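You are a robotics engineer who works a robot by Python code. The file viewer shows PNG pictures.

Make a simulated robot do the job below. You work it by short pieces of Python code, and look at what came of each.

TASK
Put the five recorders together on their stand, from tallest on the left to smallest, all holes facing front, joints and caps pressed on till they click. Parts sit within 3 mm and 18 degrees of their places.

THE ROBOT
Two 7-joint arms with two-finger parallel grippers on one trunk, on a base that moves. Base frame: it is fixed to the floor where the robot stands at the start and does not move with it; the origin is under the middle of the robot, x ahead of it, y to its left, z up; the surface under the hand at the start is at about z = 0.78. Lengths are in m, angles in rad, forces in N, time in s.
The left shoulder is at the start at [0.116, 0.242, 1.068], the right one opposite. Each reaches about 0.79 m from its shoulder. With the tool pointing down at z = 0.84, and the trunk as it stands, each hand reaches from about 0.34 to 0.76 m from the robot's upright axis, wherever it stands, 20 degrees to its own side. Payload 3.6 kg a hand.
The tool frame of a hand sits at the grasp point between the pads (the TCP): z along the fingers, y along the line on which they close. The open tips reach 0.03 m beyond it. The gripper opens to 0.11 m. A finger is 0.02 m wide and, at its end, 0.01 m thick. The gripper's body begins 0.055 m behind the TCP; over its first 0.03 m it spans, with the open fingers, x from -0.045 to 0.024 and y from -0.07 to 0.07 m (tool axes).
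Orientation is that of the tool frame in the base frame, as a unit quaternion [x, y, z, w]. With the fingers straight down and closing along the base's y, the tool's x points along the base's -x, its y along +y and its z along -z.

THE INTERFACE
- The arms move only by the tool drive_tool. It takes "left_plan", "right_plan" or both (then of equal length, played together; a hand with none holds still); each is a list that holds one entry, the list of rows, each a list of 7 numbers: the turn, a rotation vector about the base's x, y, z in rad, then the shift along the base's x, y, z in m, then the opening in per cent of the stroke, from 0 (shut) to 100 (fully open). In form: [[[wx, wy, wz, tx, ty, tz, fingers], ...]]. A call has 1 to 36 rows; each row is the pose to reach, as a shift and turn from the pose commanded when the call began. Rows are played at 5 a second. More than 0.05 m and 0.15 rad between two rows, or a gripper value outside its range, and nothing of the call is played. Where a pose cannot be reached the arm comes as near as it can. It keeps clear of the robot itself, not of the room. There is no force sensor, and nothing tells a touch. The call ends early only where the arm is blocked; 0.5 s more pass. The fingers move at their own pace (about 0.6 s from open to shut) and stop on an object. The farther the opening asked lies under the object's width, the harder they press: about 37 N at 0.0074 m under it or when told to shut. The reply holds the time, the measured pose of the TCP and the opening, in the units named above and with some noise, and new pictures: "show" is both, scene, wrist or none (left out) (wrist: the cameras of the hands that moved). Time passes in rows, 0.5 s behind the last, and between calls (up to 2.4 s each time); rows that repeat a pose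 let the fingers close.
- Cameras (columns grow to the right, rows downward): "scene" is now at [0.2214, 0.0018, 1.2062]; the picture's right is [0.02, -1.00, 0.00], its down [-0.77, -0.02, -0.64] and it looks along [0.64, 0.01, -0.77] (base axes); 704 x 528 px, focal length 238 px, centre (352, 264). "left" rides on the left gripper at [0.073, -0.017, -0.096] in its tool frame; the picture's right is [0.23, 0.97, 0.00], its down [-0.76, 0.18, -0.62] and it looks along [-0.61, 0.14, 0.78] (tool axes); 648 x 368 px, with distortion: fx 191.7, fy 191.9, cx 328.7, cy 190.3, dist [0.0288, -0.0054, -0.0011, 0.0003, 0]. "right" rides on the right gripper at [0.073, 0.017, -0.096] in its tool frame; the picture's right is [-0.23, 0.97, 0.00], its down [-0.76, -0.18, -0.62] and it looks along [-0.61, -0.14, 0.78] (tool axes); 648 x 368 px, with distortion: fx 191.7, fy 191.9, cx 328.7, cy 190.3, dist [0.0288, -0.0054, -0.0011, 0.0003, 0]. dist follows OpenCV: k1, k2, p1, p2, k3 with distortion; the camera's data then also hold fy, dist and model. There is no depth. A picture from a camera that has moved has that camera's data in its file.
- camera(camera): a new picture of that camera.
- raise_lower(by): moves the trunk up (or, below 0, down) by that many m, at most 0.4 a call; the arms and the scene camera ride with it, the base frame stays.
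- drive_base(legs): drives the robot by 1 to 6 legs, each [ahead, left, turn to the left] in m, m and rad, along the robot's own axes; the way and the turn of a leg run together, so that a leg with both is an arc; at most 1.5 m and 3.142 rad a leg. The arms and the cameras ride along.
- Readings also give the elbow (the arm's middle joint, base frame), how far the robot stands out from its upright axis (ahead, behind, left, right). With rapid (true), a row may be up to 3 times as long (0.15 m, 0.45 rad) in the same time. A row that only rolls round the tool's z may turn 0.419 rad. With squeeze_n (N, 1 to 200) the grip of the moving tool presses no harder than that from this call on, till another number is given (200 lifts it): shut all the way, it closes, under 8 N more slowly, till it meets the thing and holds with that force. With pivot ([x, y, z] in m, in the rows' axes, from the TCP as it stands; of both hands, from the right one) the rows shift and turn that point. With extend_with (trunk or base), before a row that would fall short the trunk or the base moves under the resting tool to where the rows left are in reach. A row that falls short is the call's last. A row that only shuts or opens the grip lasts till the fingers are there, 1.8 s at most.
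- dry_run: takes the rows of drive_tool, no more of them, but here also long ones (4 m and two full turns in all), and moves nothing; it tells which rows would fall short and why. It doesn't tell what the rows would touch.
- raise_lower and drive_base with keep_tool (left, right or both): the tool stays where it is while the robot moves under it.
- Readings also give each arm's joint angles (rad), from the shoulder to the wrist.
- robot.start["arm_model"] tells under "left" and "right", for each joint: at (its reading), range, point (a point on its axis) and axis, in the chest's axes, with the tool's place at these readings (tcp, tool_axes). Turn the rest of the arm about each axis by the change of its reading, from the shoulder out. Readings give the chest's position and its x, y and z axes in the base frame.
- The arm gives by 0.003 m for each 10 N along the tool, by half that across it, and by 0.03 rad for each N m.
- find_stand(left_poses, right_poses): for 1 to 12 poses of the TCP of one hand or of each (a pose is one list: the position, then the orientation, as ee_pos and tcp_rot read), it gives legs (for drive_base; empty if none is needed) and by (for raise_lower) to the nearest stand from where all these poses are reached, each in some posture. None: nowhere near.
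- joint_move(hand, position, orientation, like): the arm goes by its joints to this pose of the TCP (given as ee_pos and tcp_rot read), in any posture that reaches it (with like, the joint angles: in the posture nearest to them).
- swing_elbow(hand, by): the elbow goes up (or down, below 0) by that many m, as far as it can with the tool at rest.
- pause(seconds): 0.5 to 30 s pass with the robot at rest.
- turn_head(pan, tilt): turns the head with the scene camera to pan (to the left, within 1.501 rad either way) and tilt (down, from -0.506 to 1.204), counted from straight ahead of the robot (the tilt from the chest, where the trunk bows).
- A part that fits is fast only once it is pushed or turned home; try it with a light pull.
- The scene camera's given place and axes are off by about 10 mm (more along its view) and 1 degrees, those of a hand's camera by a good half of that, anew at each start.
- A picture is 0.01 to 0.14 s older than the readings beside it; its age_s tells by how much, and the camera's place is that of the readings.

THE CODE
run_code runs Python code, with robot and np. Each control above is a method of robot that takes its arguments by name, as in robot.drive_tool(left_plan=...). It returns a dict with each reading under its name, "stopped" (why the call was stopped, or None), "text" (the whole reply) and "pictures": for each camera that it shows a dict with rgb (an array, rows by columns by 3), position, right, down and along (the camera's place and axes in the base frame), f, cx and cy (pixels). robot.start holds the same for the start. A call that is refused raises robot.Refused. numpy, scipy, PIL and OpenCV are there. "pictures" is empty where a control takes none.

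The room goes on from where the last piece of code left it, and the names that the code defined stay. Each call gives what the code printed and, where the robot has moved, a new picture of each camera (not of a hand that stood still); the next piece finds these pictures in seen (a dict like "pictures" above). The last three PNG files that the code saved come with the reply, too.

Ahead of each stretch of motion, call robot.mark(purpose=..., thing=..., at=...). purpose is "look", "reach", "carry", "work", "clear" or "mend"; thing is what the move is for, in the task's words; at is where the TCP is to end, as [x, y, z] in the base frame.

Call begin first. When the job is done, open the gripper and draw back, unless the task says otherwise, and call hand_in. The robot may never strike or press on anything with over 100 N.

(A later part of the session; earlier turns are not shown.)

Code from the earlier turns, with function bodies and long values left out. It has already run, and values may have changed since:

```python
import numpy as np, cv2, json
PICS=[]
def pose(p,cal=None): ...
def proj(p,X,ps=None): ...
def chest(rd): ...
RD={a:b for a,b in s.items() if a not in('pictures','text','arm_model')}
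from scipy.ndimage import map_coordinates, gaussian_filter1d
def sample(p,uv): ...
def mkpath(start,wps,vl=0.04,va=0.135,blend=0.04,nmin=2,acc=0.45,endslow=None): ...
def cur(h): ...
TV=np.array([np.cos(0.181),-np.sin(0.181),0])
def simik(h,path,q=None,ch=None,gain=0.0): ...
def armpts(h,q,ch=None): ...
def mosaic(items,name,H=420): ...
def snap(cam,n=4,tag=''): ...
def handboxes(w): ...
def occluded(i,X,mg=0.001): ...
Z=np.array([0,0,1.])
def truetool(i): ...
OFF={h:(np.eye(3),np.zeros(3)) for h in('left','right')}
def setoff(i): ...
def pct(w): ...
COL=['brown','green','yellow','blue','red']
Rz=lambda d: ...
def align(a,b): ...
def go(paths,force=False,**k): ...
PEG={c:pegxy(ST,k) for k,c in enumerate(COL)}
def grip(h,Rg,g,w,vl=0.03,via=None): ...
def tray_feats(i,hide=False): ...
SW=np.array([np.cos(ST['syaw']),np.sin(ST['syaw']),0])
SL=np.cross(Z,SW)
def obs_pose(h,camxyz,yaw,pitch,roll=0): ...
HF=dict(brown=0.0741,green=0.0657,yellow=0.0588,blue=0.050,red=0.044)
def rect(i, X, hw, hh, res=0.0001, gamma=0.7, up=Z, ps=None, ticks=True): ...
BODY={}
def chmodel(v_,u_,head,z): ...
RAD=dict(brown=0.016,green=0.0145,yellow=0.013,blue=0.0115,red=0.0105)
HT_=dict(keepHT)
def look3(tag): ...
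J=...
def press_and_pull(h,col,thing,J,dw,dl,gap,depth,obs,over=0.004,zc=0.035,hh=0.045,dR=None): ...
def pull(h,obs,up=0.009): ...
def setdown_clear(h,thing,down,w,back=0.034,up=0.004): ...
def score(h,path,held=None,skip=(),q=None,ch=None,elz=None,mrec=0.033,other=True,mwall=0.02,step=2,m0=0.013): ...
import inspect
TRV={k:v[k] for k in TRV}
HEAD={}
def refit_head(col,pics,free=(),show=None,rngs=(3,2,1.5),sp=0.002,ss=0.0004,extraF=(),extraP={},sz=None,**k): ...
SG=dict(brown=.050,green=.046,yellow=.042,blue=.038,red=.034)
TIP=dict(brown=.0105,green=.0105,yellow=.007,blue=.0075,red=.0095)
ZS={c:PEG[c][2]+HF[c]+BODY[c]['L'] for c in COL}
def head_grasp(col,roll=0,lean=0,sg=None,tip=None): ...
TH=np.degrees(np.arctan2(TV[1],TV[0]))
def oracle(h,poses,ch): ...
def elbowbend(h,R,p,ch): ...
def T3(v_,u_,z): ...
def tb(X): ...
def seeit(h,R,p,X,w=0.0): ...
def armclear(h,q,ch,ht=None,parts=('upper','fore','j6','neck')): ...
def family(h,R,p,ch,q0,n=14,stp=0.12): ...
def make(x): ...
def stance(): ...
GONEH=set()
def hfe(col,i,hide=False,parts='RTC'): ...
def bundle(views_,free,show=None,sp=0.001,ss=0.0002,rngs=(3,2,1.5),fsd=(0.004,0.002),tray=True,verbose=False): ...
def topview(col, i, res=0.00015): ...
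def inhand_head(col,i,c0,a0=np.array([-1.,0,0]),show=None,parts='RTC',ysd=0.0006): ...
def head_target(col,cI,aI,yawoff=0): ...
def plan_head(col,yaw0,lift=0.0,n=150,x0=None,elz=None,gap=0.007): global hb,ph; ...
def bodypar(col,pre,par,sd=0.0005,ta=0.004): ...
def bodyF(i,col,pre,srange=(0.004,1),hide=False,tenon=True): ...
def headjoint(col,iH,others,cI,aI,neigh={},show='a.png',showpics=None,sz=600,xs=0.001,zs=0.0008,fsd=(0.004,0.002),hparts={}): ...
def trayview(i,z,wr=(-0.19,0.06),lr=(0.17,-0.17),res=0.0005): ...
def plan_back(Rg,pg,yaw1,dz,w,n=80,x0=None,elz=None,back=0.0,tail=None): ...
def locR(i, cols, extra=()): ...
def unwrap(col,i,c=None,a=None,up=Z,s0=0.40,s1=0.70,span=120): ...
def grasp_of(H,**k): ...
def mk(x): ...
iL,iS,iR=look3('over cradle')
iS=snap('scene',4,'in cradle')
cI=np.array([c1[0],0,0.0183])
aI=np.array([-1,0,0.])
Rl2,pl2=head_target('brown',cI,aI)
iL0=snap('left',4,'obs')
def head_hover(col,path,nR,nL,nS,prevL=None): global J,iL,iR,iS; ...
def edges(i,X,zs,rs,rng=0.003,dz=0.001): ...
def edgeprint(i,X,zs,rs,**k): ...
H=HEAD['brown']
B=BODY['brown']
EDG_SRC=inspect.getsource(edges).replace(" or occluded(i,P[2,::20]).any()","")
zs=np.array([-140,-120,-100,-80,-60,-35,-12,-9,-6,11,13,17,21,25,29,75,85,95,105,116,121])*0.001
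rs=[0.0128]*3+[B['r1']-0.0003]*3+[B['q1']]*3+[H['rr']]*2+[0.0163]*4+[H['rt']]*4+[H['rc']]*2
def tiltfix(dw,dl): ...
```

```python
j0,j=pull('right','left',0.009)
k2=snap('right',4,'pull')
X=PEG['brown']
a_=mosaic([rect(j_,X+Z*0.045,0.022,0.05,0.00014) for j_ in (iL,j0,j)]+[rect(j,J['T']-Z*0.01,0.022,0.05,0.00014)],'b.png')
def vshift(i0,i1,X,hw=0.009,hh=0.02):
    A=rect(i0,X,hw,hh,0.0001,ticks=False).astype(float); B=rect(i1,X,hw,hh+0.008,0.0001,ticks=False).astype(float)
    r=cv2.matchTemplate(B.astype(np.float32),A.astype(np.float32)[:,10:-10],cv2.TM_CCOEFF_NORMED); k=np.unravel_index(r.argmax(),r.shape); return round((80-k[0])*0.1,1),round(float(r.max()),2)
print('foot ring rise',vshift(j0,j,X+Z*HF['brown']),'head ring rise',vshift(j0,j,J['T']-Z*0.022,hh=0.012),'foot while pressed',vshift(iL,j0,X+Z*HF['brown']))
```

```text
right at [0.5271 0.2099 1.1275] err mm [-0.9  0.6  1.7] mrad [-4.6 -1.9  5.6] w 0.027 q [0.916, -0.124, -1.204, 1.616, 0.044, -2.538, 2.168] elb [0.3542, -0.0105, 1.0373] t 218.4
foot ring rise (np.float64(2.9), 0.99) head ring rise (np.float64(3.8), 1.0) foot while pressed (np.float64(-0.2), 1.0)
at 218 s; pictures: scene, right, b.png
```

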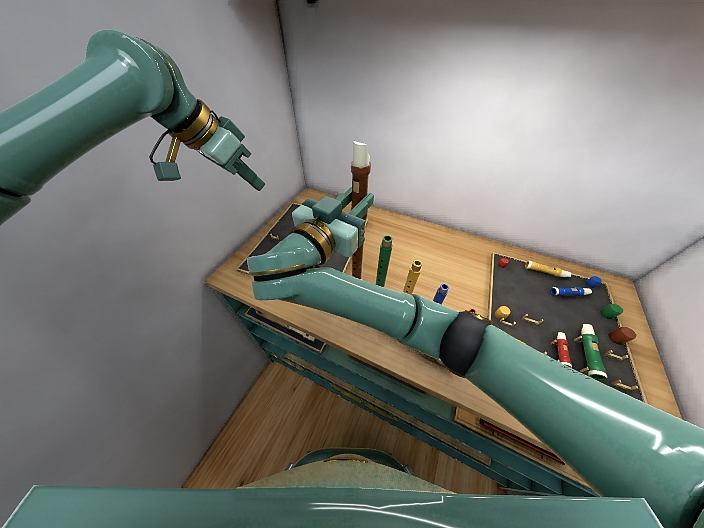

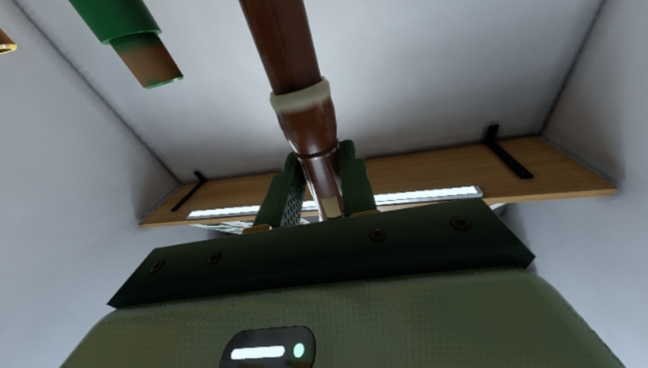

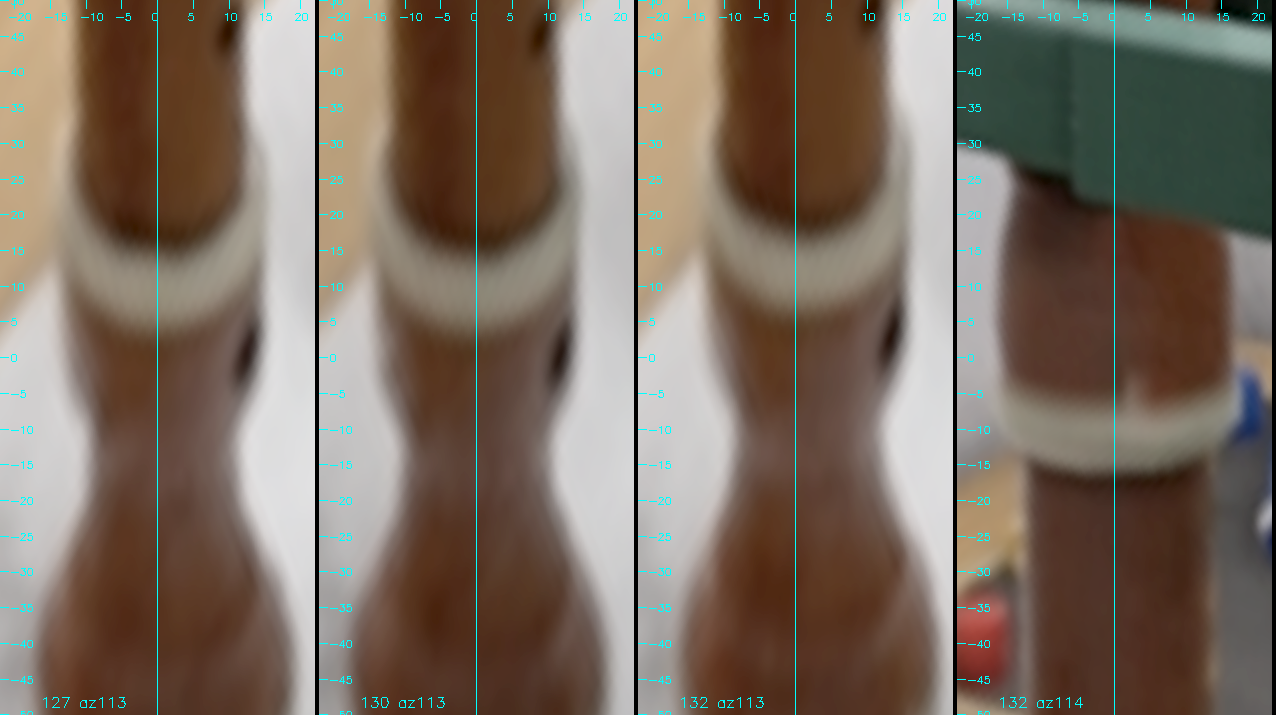

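```python
setdown_clear('right','brown head joint',0.0045,0.046,0.036,0.008)
HT_['brown']=ZS['brown']-PEG['brown'][2]+HEAD['brown']['L']; RAD['brown']=0.017
Rg,pg=head_grasp('green'); print(elbowbend('right',Rg,pg,chest(RD)))
OFF['right']=(np.eye(3),np.array([0.001,0,-0.001]))
path=plan_back(Rg,pg,np.degrees(HEAD['green']['yaw']),0.05,0.042,n=130,x0=[0.02,0,0.05,0.5,0.55,0.5,-0.005,-0.05,0.01,0.05,0.1,0.0],tail=[(Rg,pg,pct(0.042))],elz=1.16)
```

```text
right n 6 wall {'elbow': 0.462, 'wrist': 0.744, 'j6': 0.71, 'cam': 0.752} zmin 0.963 ikerr 0.0000 lim 0.21 qend [ 0.86 -0.19 -1.21  1.63  0.01 -2.62  2.18] elb [0.334 0.007 1.028]
right at [0.4939 0.2212 1.1304] err mm [0.1 0.9 1.4] mrad [-4.6 -0.9  5.4] w 0.0462 q [0.853, -0.192, -1.211, 1.637, -0.014, -2.597, 2.154] elb [0.3331, 0.0061, 1.0289] t 220.3
1.3918386438528176
cost 38.9 {'viol': 0.0, 'tab': 0.099, 'wall': 0.034, 'arm': 0.113, 'lim': 0.11, 'dq': 0.19, 'n': 22, 'elb': array([ 0.24, -0.4 ,  1.12]), 'prof': [31, 39, 46, 41, 52, 58, 56, 49, 51, 55, 70, 89, 99, 99, 99, 99, 99, 99, 99, 99, 99, 99]} [ 0.08  1.18 -0.24  1.39  1.66 -1.5   0.74] x [0.09, -0.03, 0.07, 0.62, 0.35, 0.27, -0.04, -0.04, 0.0, -0.01, 0.04, 0.01] 25s
arm clearance [86, 94, 92, 81, 79, 87, 97, 98, 102, 108, 121, 128, 135, 147, 163, 183, 205, 224, 236, 246, 250]
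at 220 s; pictures: scene, right
```

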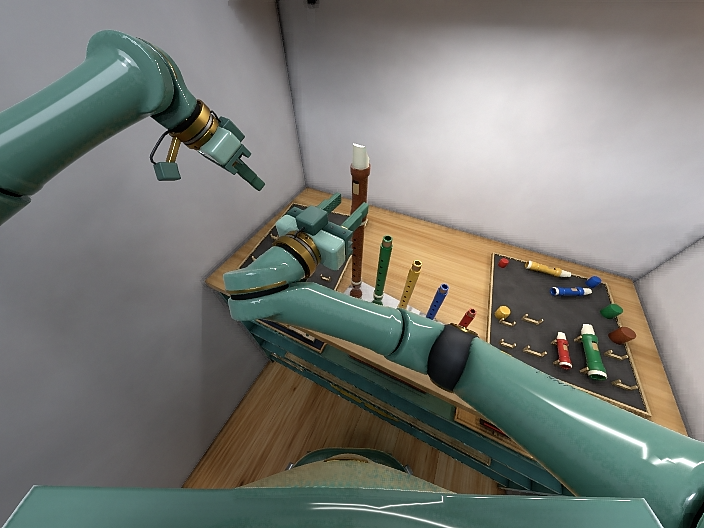

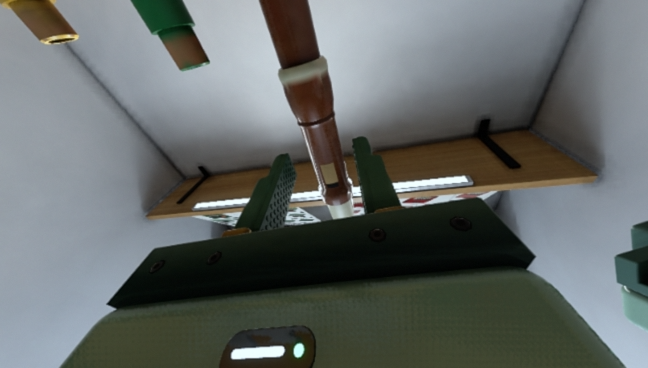

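```python
def to_head(col,path,pg,ref,oldpics):
    global iR
    robot.mark(purpose='reach',thing='%s head joint'%col,at=[float(a) for a in pg])
    if path: go({'right':path})
    iR=snap('right',4,'pre %s head'%col); locR(iR,ref)
    refit_head(col,[iR]+oldpics,free=(iR,),rngs=(3,2,1.5),sp=0.0006,ss=0.0001,sz=0.0004,show=('a.png',500,[iR]),extraF=tray_feats(iR,True),extraP={k:(TRV[k],0) for k in TRV},fsd=(0.004,0.002)); setoff(iR)
    mosaic([unwrap(col,iR)],'b.png')
snap('right',4,'brown head on'); snap('left',4,'brown head on')
to_head('green',path,pg,['green','red'],[106,110,118,3,20])
```

```text
right n 21 wall {'elbow': 0.029, 'wrist': 0.133, 'j6': 0.19, 'cam': 0.151} zmin 0.913 ikerr 0.0001 lim 0.11 qend [ 0.    1.33 -0.18  1.51  1.78 -1.52  0.81] elb [ 0.241 -0.416  1.159]
right at [ 0.5131 -0.3823  0.8804] err mm [-1.1  1.   1. ] mrad [1.8 1.1 0.3] w 0.0421 q [0.04, 0.925, 0.258, 1.508, 1.613, -2.068, 0.881] elb [0.2262, -0.3706, 1.057] t 224.8
loc 136 [0.4, -2.4, -1.5, 2.6, 0.8, -1.3]
x=0.4690(0.1) y=-0.3766(0.1) z=0.8094(0.1) yaw=-0.1465(0.7) pit=0.0080(1.7) rr=0.0153(0.0) rt=0.0131(0.0) rc=0.0153(0.1) rb=0.0125(0.1) Lc=0.1032(0.1) Lr=0.0083(0.1)
 res {136: (106, 0.1), 106: (81, 0.12), 110: (84, 0.14), 118: (67, 0.21), 3: (84, 0.16), 20: (83, 0.19)}
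 pert {136: [np.float64(0.6), np.float64(-0.5), np.float64(-0.8), np.float64(-0.0), np.float64(-0.1), np.float64(-0.2)]}
off right [ 1.7  1.6 -0.4] [ 2.8 -1.9 -1.9]
at 225 s; pictures: scene, right, a.png, b.png
```

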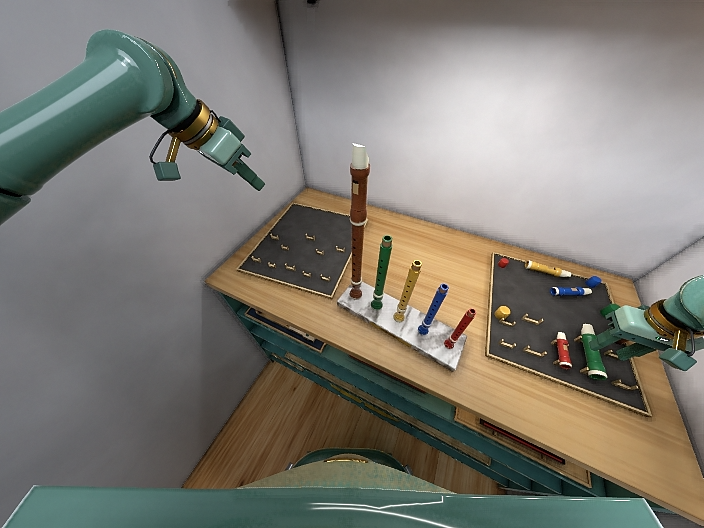

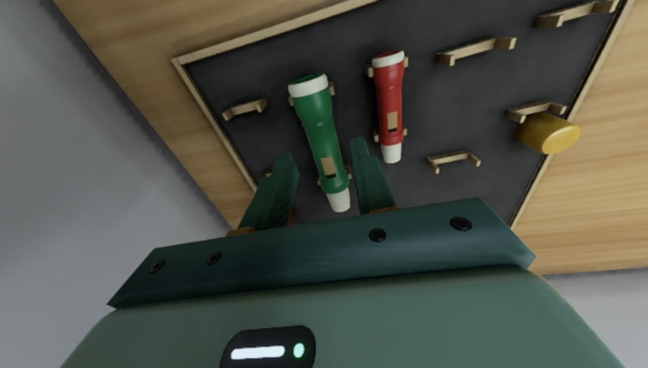

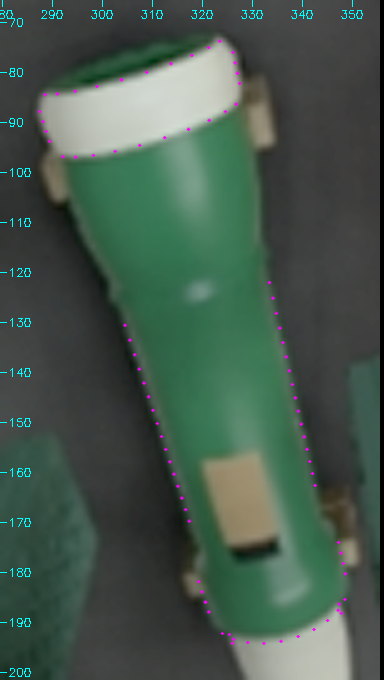

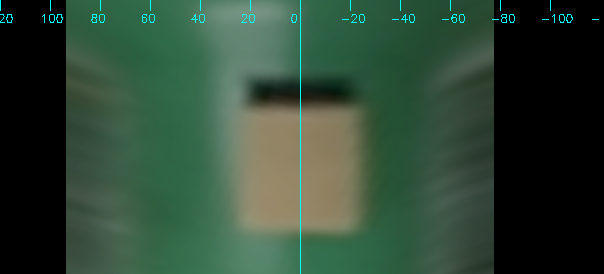

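```python
def grip_head(col,w):
    global cI,aI,Rl2,pl2
    HEAD[col]['pit']=0.0; Rg,pg=head_grasp(col)
    grip('right',Rg,pg,w,vl=0.02); GONEH.add(col); assert 2*HEAD[col]['rt']-0.004<RD['right_width']<2*HEAD[col]['rt']+0.002
    i1=snap('right',4,'grip %s head'%col); c1,a1=inhand_head(col,i1,np.array([SG[col],0,0.03-TIP[col]]))
    Rt,tt=truetool(i1); mosaic([unwrap(col,i1,tt+Rt@c1,Rt@a1,-Rt[:,2])],'b.png')
    cI=np.array([c1[0],0,0.5*(c1[2]+0.001+0.03-TIP[col])]); aI=np.array([-1,0,0.]); Rl2,pl2=head_target(col,cI,aI)
grip_head('green',0.042)
path=plan_head('green',-8.4,lift=0.06,x0=[0.05,-0.03,0.06,0.4,0.55,0.4,0.0,-0.04,0.05,0.85,1.0,1.0],n=150)
```

```text
right n 7 wall {'elbow': 0.085, 'wrist': 0.132, 'j6': 0.187, 'cam': 0.149} zmin 0.899 ikerr 0.0001 lim 0.81 qend [ 0.07  0.84  0.23  1.39  1.44 -1.93  0.74] elb [ 0.226 -0.352  1.035]
right at [ 0.5124 -0.385   0.8314] err mm [-0.4 -0.1  2. ] mrad [ 2.4 -1.2  0.9] w 0.0244 q [0.063, 0.846, 0.22, 1.4, 1.454, -1.925, 0.738] elb [0.228, -0.3546, 1.0357] t 226.8
rr=0.0153(0.1) rt=0.0131(0.1) x=0.0460(0.2) y=0.0000(0.1) z=0.0194(0.7) ay=-0.0082(3.4) az=0.0107(10.3)
 res {137: (35, 0.09)}
cost 47.2 {'viol': 0.01, 'tab': 0.136, 'wall': 0.083, 'arm': 0.15, 'lim': 0.19, 'dq': 0.18, 'n': 21, 'elb': array([ 0.34, -0.07,  1.  ]), 'prof': [99, 99, 99, 99, 99, 99, 99, 90, 72, 57, 51, 41, 45, 42, 35, 28, 32, 21, 21, 21, 21]} [ 0.76  0.07 -1.24  1.84  0.01 -2.58  2.23] x [0.1, 0.01, 0.03, 0.21, 0.41, 0.32, 0.01, -0.04, 0.02, 0.72, 1.11, 0.98] 36s
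with back-off: every row is in reach
arm clearance [231, 244, 245, 228, 208, 185, 166, 151, 141, 133, 117, 101, 94, 85, 86, 72, 53, 48, 51, 52]
at 227 s; pictures: scene, right, b.png
```

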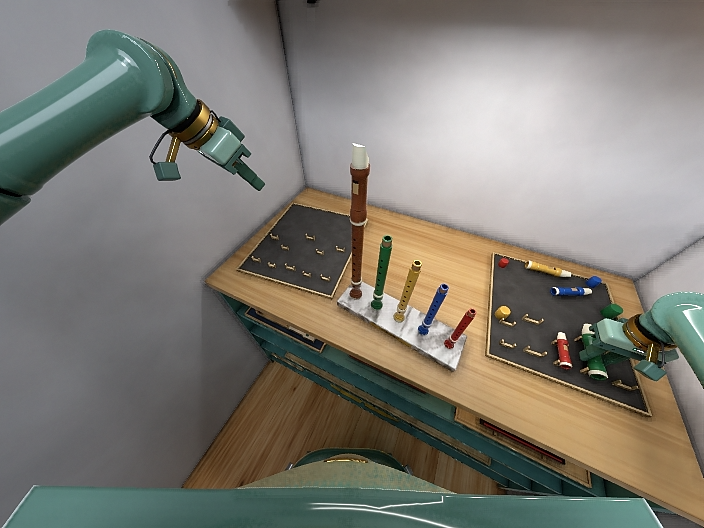

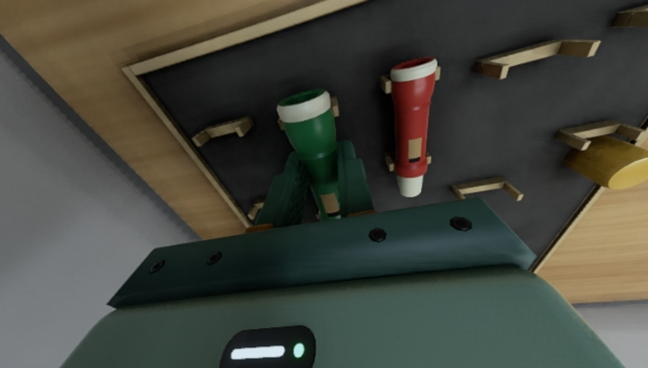

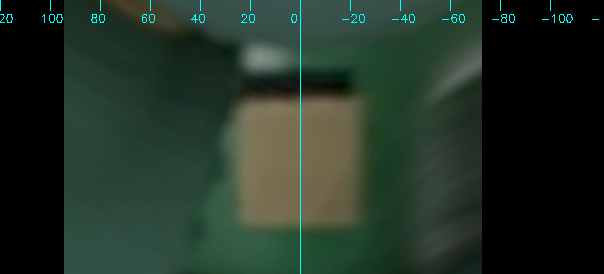

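```python
def famcheck(h,path,ks,ht=None):
    o=simik(h,path); ch=chest(RD); worst=9
    for k in ks:
        Fm=family(h,path[k][0],path[k][1],ch,o[k][0],n=6); cl_=[armclear(h,q,ch,ht) for q in Fm]; worst=min([worst]+cl_)
        print(k,'sim elb z %.2f'%o[k][1][2],' '.join('%.2f:%d'%(armpts(h,q,ch)['elbow'][2],c_*1000) for q,c_ in zip(Fm,cl_)))
    return worst
worst=famcheck('right',path,[12,14,15,16,17,len(path)-1]); assert worst>0.025
head_hover('green',path,['brown','yellow'],['brown','yellow'],[],iL0)
```

```text
12 sim elb z 1.00 1.11:94 1.09:94 1.07:94 1.05:94 1.04:94 1.02:94 1.00:94 0.99:94 0.98:94 0.97:94 0.96:94 0.95:94 0.95:94
14 sim elb z 1.00 1.03:87 1.03:87 1.02:87 1.01:86 1.00:86 0.99:87 0.98:87 0.97:87 0.96:87 0.96:87 0.95:87
15 sim elb z 1.00 1.02:69 1.02:69 1.01:69 1.00:72 0.99:75 0.98:81 0.98:88 0.97:97 0.96:97 0.95:97
16 sim elb z 1.01 1.02:49 1.01:50 1.01:53 1.00:58 0.99:65 0.98:74 0.97:85 0.97:98 0.96:101
17 sim elb z 1.01 1.02:42 1.02:44 1.01:48 1.00:54 0.99:62 0.99:72 0.98:83 0.97:97 0.97:102
19 sim elb z 1.01 1.02:44 1.01:47 1.01:52 1.00:58 0.99:67 0.98:77 0.98:90 0.97:99 0.97:99
right n 20 wall {'elbow': 0.078, 'wrist': 0.132, 'j6': 0.188, 'cam': 0.149} zmin 0.909 ikerr 0.0001 lim 0.19 qend [ 0.8   0.04 -1.2   1.89  0.04 -2.62  2.16] elb [ 0.346 -0.065  1.006]
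right at [0.5072 0.1458 1.1124] err mm [0.6 0.2 1. ] mrad [-7.2 -2.7 -2.4] w 0.0243 q [0.747, 0.021, -1.157, 1.888, -0.106, -2.503, 2.032] elb [0.3341, -0.0603, 0.9979] t 231.1
[138, 139, 140]
socket-tenon w,l,z mm [-0.18  1.21  6.6 ] tilt up mrad [ 8.7 -0.5] tilt lo [10.  -3.9] sd [0.4 0.6 0.5 3.1 5.3]
 top-peg [  2.74  -1.25 255.18] inhand [ 0.046  -0.0002  0.0204] [-0.9999 -0.0088  0.0089] tool-cmd [ 2.2 -0.1 -1.8]
 pert {140: [-0.7, 5.1, 0.5, 1.2, -0.3, -2.4], 138: [0.5, -1.1, 0.4, -0.2, 1.5, 0.7]}
at 231 s; pictures: scene, right, a.png, b.png
```

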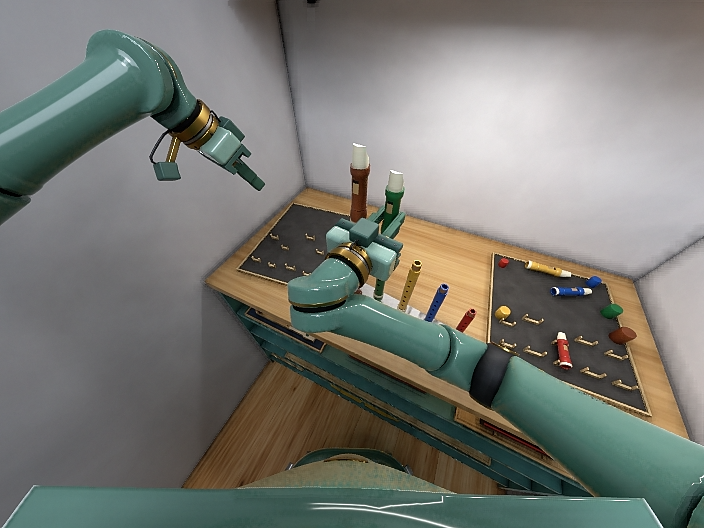

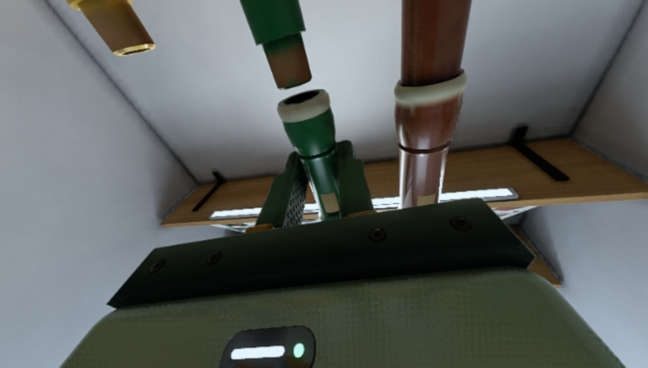

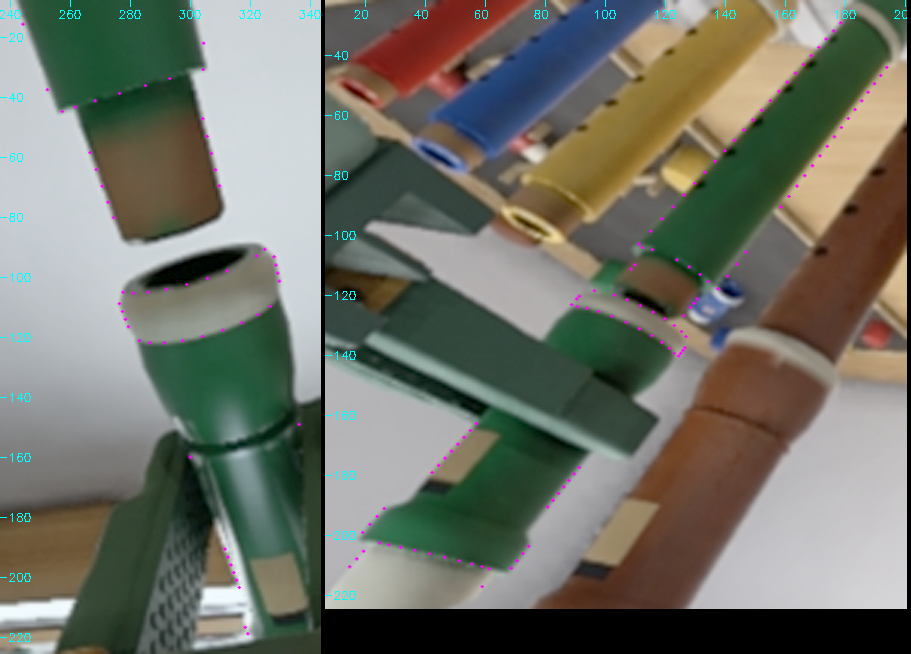

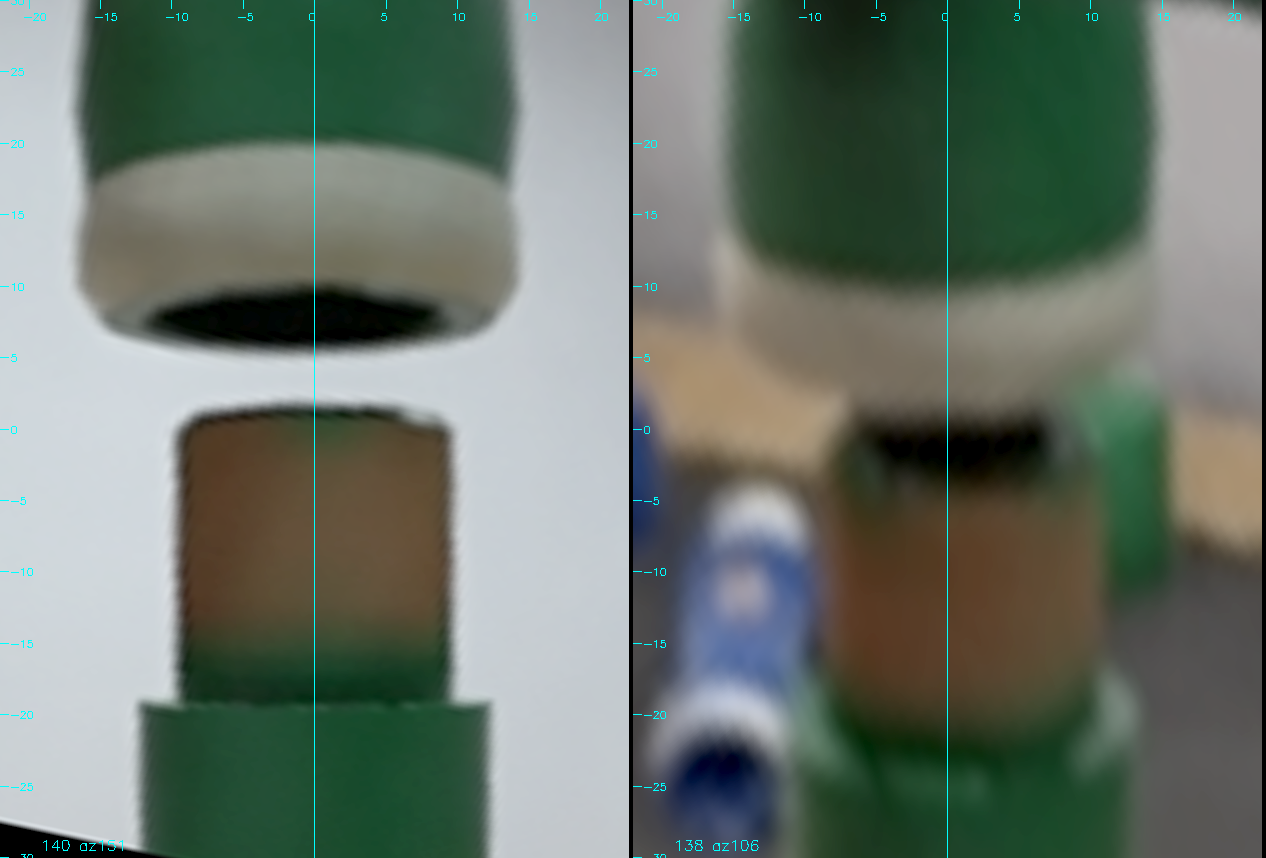

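```python
def headread(col,X=None):
    H=HEAD[col]; B=BODY[col]; X=J['T'] if X is None else X; g=J['d'][2]; t1=B['t1']; k=H['Lc']/0.1164; rb=lambda z:B['r1']-(B['r1']-B['r0'])*(-z-t1)/B['L']
    zb=[-t1-x for x in(0.10,0.08,0.06,0.04,0.025,0.01)]; zt=[-t1*f for f in(0.75,0.55,0.35)]; zh=[g+x*k for x in(0.005,0.011,0.015,0.019)]; zu=[g+x*k for x in(0.072,0.082,0.108,0.113)]
    for i in(iR,iL):
        sel=(lambda z:z>-t1-0.012 and z<zu[0]-0.001) if i==iR else (lambda z:True); ZR=[(z,r) for z,r in list(zip(zb,map(rb,zb)))+[(z,B['q1']) for z in zt]+[(z,H['rr']) for z in zh]+list(zip(zu,[H['rt']]*2+[H['rc']]*2)) if sel(z)]
        edgeprint(i,X,[a for a,b in ZR],[b for a,b in ZR],rng=0.0026)
def solve2(oR,oL,X=None):
    X=J['T'] if X is None else X; A=[]
    for i in(iR,iL): d=pose(PICS[i])[1]-X; d[2]=0; rt=np.cross(Z,d)/np.linalg.norm(d); A.append([rt@SW,rt@SL])
    return np.linalg.solve(A,[oR,oL])
headread('green')
```

```text
140 rt.SW -0.200 rt.SL -0.980 D 0.120
   z  -29.0  centre    nan  half    nan   g   0 115
   z  -14.2  centre  -0.00  half   9.69   g 134 133
   z  -10.4  centre  -0.00  half   9.74   g 140 117
   z   -6.6  centre  -0.03  half   9.71   g 126 116
   z   11.0  centre  -1.20  half  15.45   g  80  66
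   z   16.4  centre  -1.18  half  15.02   g  84  52
   z   19.9  centre  -1.23  half  15.22   g 106  76
   z   23.5  centre  -1.25  half  15.45   g  98  74
138 rt.SW -0.829 rt.SL -0.559 D 0.343
   z -119.0  centre   1.30  half  11.29   g  68  77
   z  -99.0  centre   1.20  half  11.48   g  70  80
   z  -79.0  centre   1.27  half  11.50   g  45  57
   z  -59.0  centre   1.40  half  11.37   g  27  98
   z  -44.0  centre   1.05  half  11.17   g  28  20
   z  -29.0  centre   1.22  half  11.21   g  21  17
   z  -14.2  centre   0.42  half  10.51   g  36   8
   z  -10.4  centre  -0.63  half  11.61   g  27  21
   z   -6.6  centre   0.40  half  10.69   g  67  15
   z   11.0  centre   0.47  half  14.17   g  34  18
   z   16.4  centre  -0.45  half  14.80   g  47  73
   z   19.9  centre  -0.45  half  15.05   g  54  77
   z   23.5  centre  -0.45  half  14.95   g  56  80
   z   70.5  centre  -0.88  half  12.81   g  71  56
   z   79.3  centre  -0.95  half  12.79   g  69  59
   z  102.4  centre  -1.33  half  15.13   g  61  79
   z  106.8  centre  -1.35  half  15.16   g  59  77
at 231 s; pictures: none, as the robot has not moved
```

```python
print(solve2(-1.18,-1.55))
J['al']=Z.copy(); J['d']=np.array([0,0,0.0076])
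j1,k1=press_and_pull('right','green','green head joint',J,0.001,0.00098,0.0076,0.0194,'left',hh=0.04,dR=tiltfix(0.007,0.001))
```

```text
[1.2266 0.9535]
off right [ 2.2 -0.1 -1.8] [-8.   2.4 -1.9]
right n 11 wall {'elbow': 0.396, 'wrist': 0.676, 'j6': 0.648, 'cam': 0.685} zmin 0.923 ikerr 0.0000 lim 0.36 qend [ 0.7   0.05 -1.19  1.85 -0.14 -2.47  2.1 ] elb [ 0.325 -0.072  0.988]
right at [0.5048 0.1456 1.0863] err mm [-0.2  0.6  6. ] mrad [ -3.9 -12.7  -1.7] w 0.0243 q [0.705, 0.044, -1.189, 1.847, -0.164, -2.461, 2.089] elb [0.3255, -0.0679, 0.9872] t 233.6
at 234 s; pictures: scene, right, b.png
```

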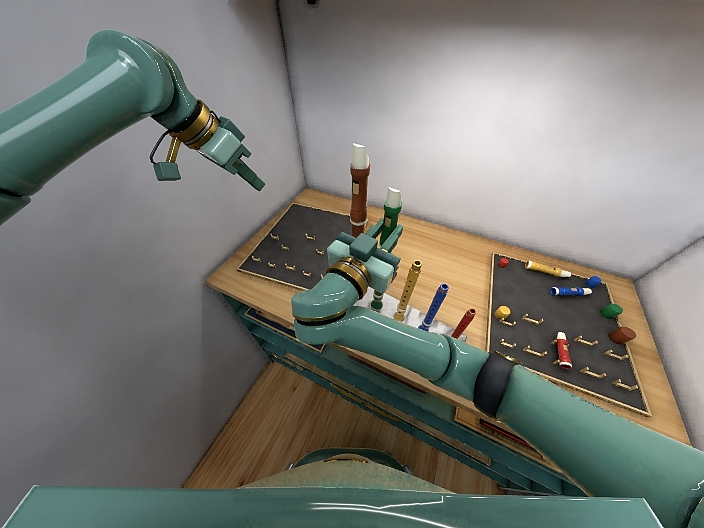

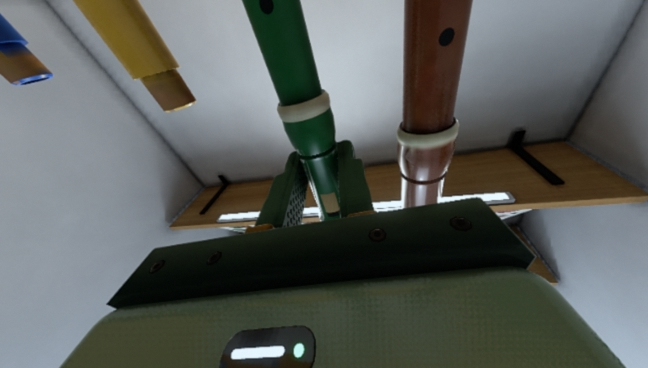

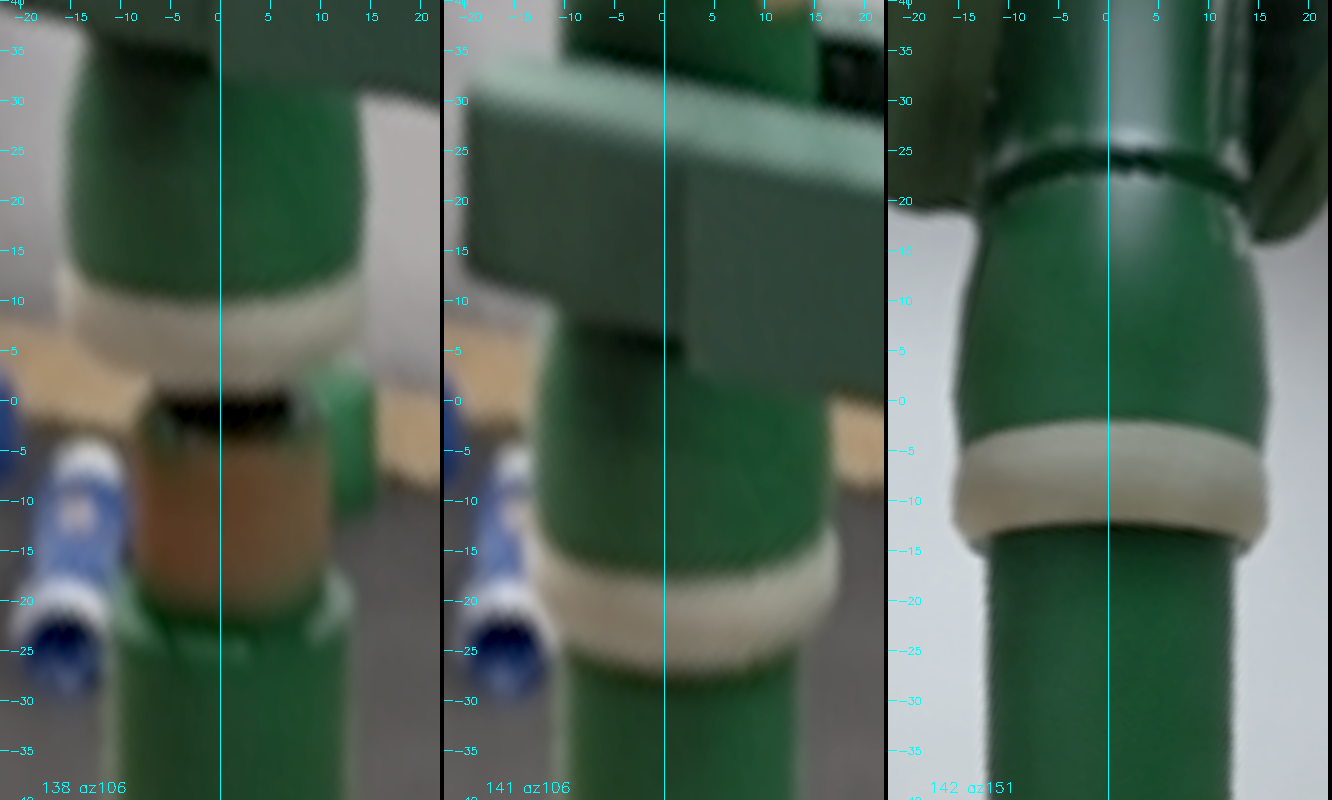

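```python
def pulltest(col,up=0.008):
    j0,j=pull('right','left',up); X=PEG[col]; k2=snap('right',4,'pull'); T=X.copy(); T[2]=ZS[col]
    print('body rise',vshift(j0,j,X+Z*HF[col],0.012),'head rise',vshift(j0,j,T+Z*0.003,hh=0.012))
    mosaic([rect(j_,X+Z*(HF[col]),0.022,0.05,0.00014) for j_ in (j0,j)]+[rect(k2,T,0.022,0.05,0.00014)],'b.png')
pulltest('green')
```

```text
right at [0.504  0.1462 1.0901] err mm [-1.   1.2  1.8] mrad [-2.5  1.5 -1.7] w 0.0243 q [0.709, 0.035, -1.176, 1.859, -0.155, -2.466, 2.065] elb [0.3254, -0.0665, 0.9888] t 234.2
body rise (np.float64(4.0), 0.98) head rise (np.float64(4.2), 1.0)
at 234 s; pictures: scene, right, b.png
```

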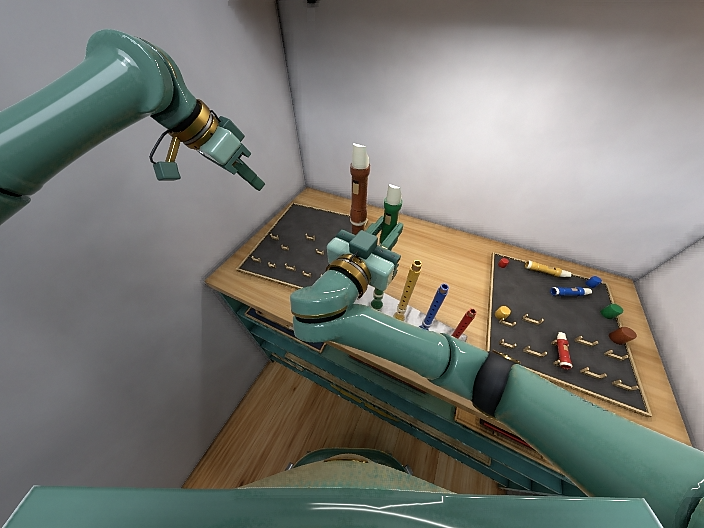

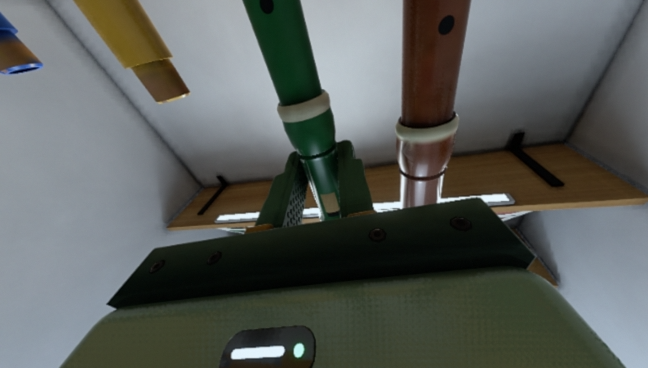

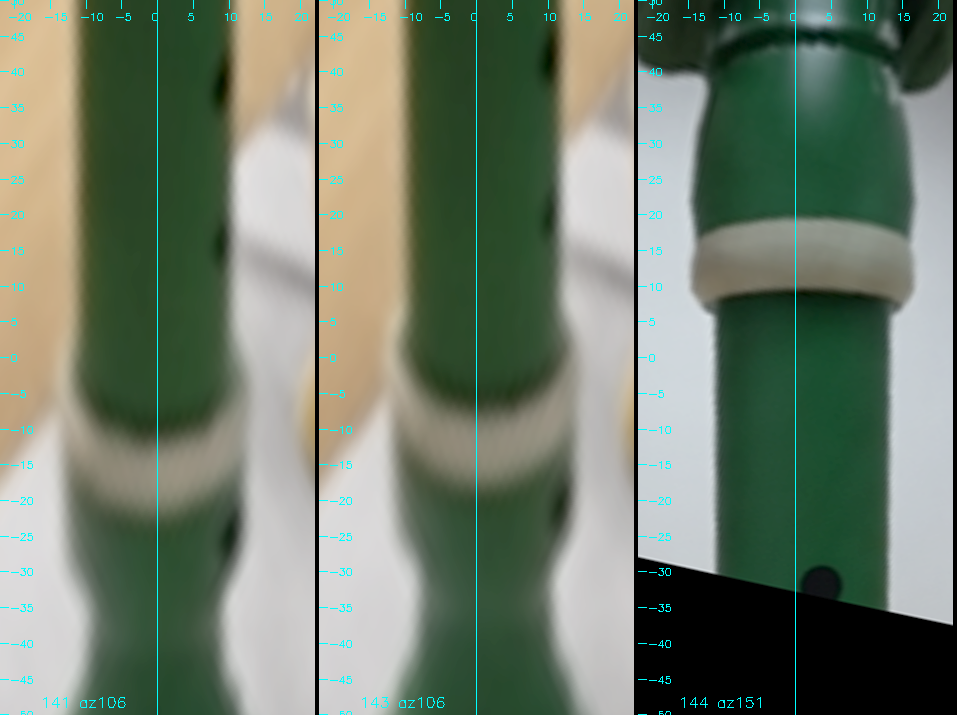

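```python
setdown_clear('right','green head joint',0.005,0.042,0.036,0.008)
HT_['green']=ZS['green']-PEG['green'][2]+HEAD['green']['L']; RAD['green']=0.0155
ids=look3('green head on')
PK={c:head_grasp(c) for c in COL[2:]}; PL={c:head_target(c,np.array([SG[c],0,0.03-TIP[c]]),np.array([-1.,0,0])) for c in COL[2:]}
for S in[(0.05,0.096,24.5),(0.07,0.096,24.5),(0.05,0.085,30),(0.07,0.085,30)]:
    s=str(S)
    for zc in(0.96,1.0,1.04,1.08,1.14):
        ch=chmodel(S[0],S[1],TH+S[2],zc); s+=' | z%.2f '%zc+' '.join('%.2f'%x if x else ' - ' for x in [elbowbend('right',*PK[c],ch) for c in('yellow','blue')])
    print(s); s='     '
    for zc in(1.24,1.28,1.32,1.36):
        ch=chmodel(S[0],S[1],TH+S[2],zc); s+=' | z%.2f '%zc+' '.join('%s%d%d'%(c[0],oracle('right',[PL[c],(PL[c][0],PL[c][1]+Z*0.03)],ch),oracle('right',[(PL[c][0],PL[c][1]-SW*0.035)],ch)) for c in COL[2:])+' pickred %s'%(lambda b:b and round(b,2))(elbowbend('right',*PK['red'],ch))
    print(s)
```

```text
right n 6 wall {'elbow': 0.398, 'wrist': 0.676, 'j6': 0.65, 'cam': 0.685} zmin 0.914 ikerr 0.0000 lim 0.32 qend [ 0.65 -0.03 -1.21  1.88 -0.2  -2.54  2.07] elb [ 0.306 -0.053  0.979]
right at [0.4705 0.1562 1.0926] err mm [-0.2  0.1  1.6] mrad [-4.4 -1.4  0.2] w 0.0424 q [0.648, -0.03, -1.206, 1.881, -0.218, -2.522, 2.051] elb [0.3011, -0.052, 0.9811] t 236.1
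[145, 146, 147]
(0.05, 0.096, 24.5) | z0.96 0.88 1.25 | z1.00 0.78 1.20 | z1.04 0.59 1.11 | z1.08  -  0.98 | z1.14  -  0.67
      | z1.24 y10 b00 r10 pickred 1.65 | z1.28 y11 b11 r11 pickred 1.48 | z1.32 y11 b11 r11 pickred 1.33 | z1.36 y11 b11 r11 pickred 1.17
(0.07, 0.096, 24.5) | z0.96 1.05 1.37 | z1.00 0.97 1.32 | z1.04 0.85 1.24 | z1.08 0.64 1.13 | z1.14  -  0.88
      | z1.24 y00 b00 r00 pickred 1.73 | z1.28 y10 b10 r10 pickred 1.56 | z1.32 y11 b11 r11 pickred 1.42 | z1.36 y11 b11 r11 pickred 1.27
(0.05, 0.085, 30) | z0.96 0.97 1.30 | z1.00 0.89 1.25 | z1.04 0.76 1.18 | z1.08 0.54 1.08 | z1.14  -  0.83
      | z1.24 y10 b00 r00 pickred 1.72 | z1.28 y11 b11 r11 pickred 1.56 | z1.32 y11 b11 r11 pickred 1.42 | z1.36 y11 b11 r11 pickred 1.27
(0.07, 0.085, 30) | z0.96 1.13 1.41 | z1.00 1.06 1.37 | z1.04 0.96 1.31 | z1.08 0.81 1.21 | z1.14  -  1.01
      | z1.24 y10 b00 r00 pickred 1.8 | z1.28 y11 b10 r10 pickred 1.64 | z1.32 y11 b11 r11 pickred 1.51 | z1.36 y11 b11 r11 pickred 1.35
at 236 s; pictures: scene, right
```

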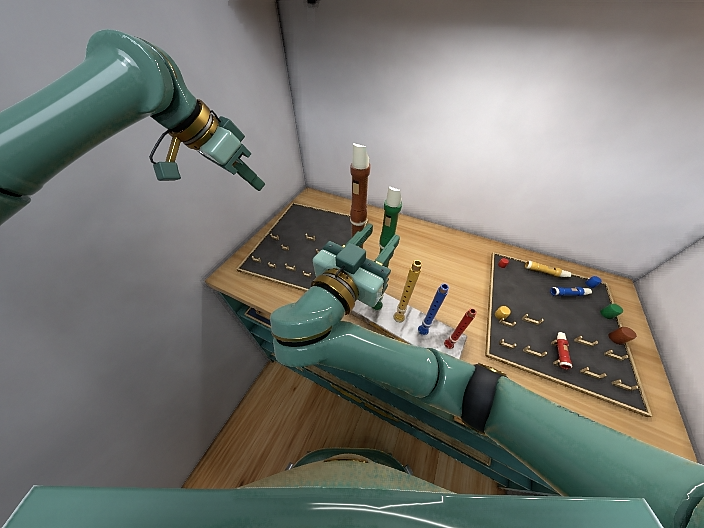

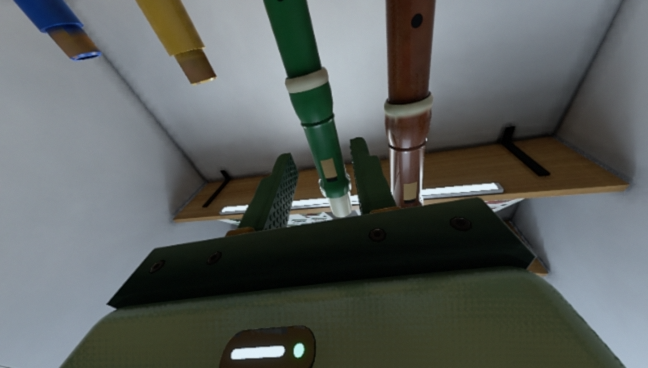

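```python
S0=stance(); S2=(0.058,0.082,26.0); ZLO,ZHI=1.03,1.31
def baseT(Sa,Sb):
    Rr=Rz(Sb[2]-Sa[2]); return Rr,T3(Sb[0],Sb[1],0)-Rr@T3(Sa[0],Sa[1],0)
Rb,tb_=baseT(S0,S2)
def tonow(R,p,zc): return Rb.T@R,Rb.T@(p-tb_)+Z*(S0[3]-zc)
Ro,po=obs_pose('left',T3(0.33,0.465,1.245),-42,29,-8)
for col in COL[2:]:
    X=PEG[col].copy(); X[2]=ZS[col]+0.02; print(col,seeit('left',Ro,po,X),seeit('left',Ro,po,X-Z*0.08),seeit('left',Ro,po,X+Z*0.08))
RoN,poN=tonow(Ro,po,ZHI); paL=mkpath(cur('left'),[(RoN,poN,0)],vl=0.012,va=0.04); print(tb(poN),score('left',paL)[2])
qq=simik('left',paL)[-1][0]
for zc in(1.24,1.14,1.03):
    ch=chmodel(S2[0],S2[1],TH+S2[2],zc); qq=simik('left',[(Ro,po+Z*(zc-ZHI),0)]*3,qq,ch)[-1][0]; print(zc,np.round(qq,2),{k:tb(x_).tolist() for k,x_ in armpts('left',qq,ch).items()})
Rg,pg=PK['yellow']; Ri,pi_=tonow(Rg,pg-TV*0.07+Z*0.055,ZLO); print(tb(pi_),elbowbend('right',Ri,pi_,chest(RD)))
path=plan_back(Ri,pi_,np.degrees(HEAD['yellow']['yaw'])-1.5,0.0,0.034,n=130,x0=[-0.02,-0.03,0.0,0.4,0.55,0.5,-0.02,-0.05,0.0,0.03,0.1,0.0],elz=1.2)
```

```text
yellow [189, 97] 1.1mm [210, 63] 1.2mm [162, 138] 1.0mm
blue [161, 81] 1.1mm [183, 51] 1.2mm [133, 118] 1.0mm
red [135, 70] 1.1mm [158, 43] 1.2mm [106, 103] 1.0mm
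[0.412 0.435 1.129] {'viol': 0.0, 'tab': 0.373, 'wall': 0.069, 'arm': 0.099, 'lim': 0.61, 'dq': 0.04, 'n': 10, 'elb': array([0.21, 0.6 , 1.21]), 'prof': [99, 99, 99, 99, 99, 99, 99, 99, 99, 99]}
1.24 [ 1.48  0.78 -1.2   1.82  2.01 -1.61  0.63] {'elbow': [0.115, 0.602, 1.215], 'wrist': [0.365, 0.479, 1.294], 'j6': [0.283, 0.449, 1.316], 'cam': [0.337, 0.483, 1.177], 'tcp': [0.443, 0.431, 1.128]}
1.14 [ 1.59  0.86 -1.17  2.02  2.01 -1.63  0.76] {'elbow': [0.133, 0.631, 1.11], 'wrist': [0.365, 0.479, 1.194], 'j6': [0.279, 0.457, 1.212], 'cam': [0.337, 0.483, 1.077], 'tcp': [0.443, 0.431, 1.028]}
1.03 [ 1.7   0.93 -1.12  2.21  2.02 -1.66  0.89] {'elbow': [0.155, 0.658, 0.996], 'wrist': [0.365, 0.479, 1.084], 'j6': [0.277, 0.467, 1.098], 'cam': [0.337, 0.483, 0.967], 'tcp': [0.443, 0.431, 0.918]}
[ 0.729 -0.195  1.09 ] 0.8710652000680636
cost 38.2 {'viol': 0.0, 'tab': 0.157, 'wall': 0.136, 'arm': 0.192, 'lim': 0.02, 'dq': 0.2, 'n': 19, 'elb': array([ 0.46, -0.16,  1.2 ]), 'prof': [32, 33, 47, 48, 43, 58, 89, 88, 71, 63, 61, 66, 80, 99, 99, 99, 99, 99, 99]} [ 1.47  0.26  0.95  0.87 -0.   -2.48  2.02] x [-0.02, -0.06, 0.07, 0.47, 0.57, 0.38, -0.03, -0.04, -0.01, -0.11, 0.06, 0.06] 34s
arm clearance [93, 113, 128, 116, 98, 87, 89, 104, 88, 71, 63, 61, 66, 80, 102, 131, 156, 175, 183]
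at 236 s; pictures: scene
```

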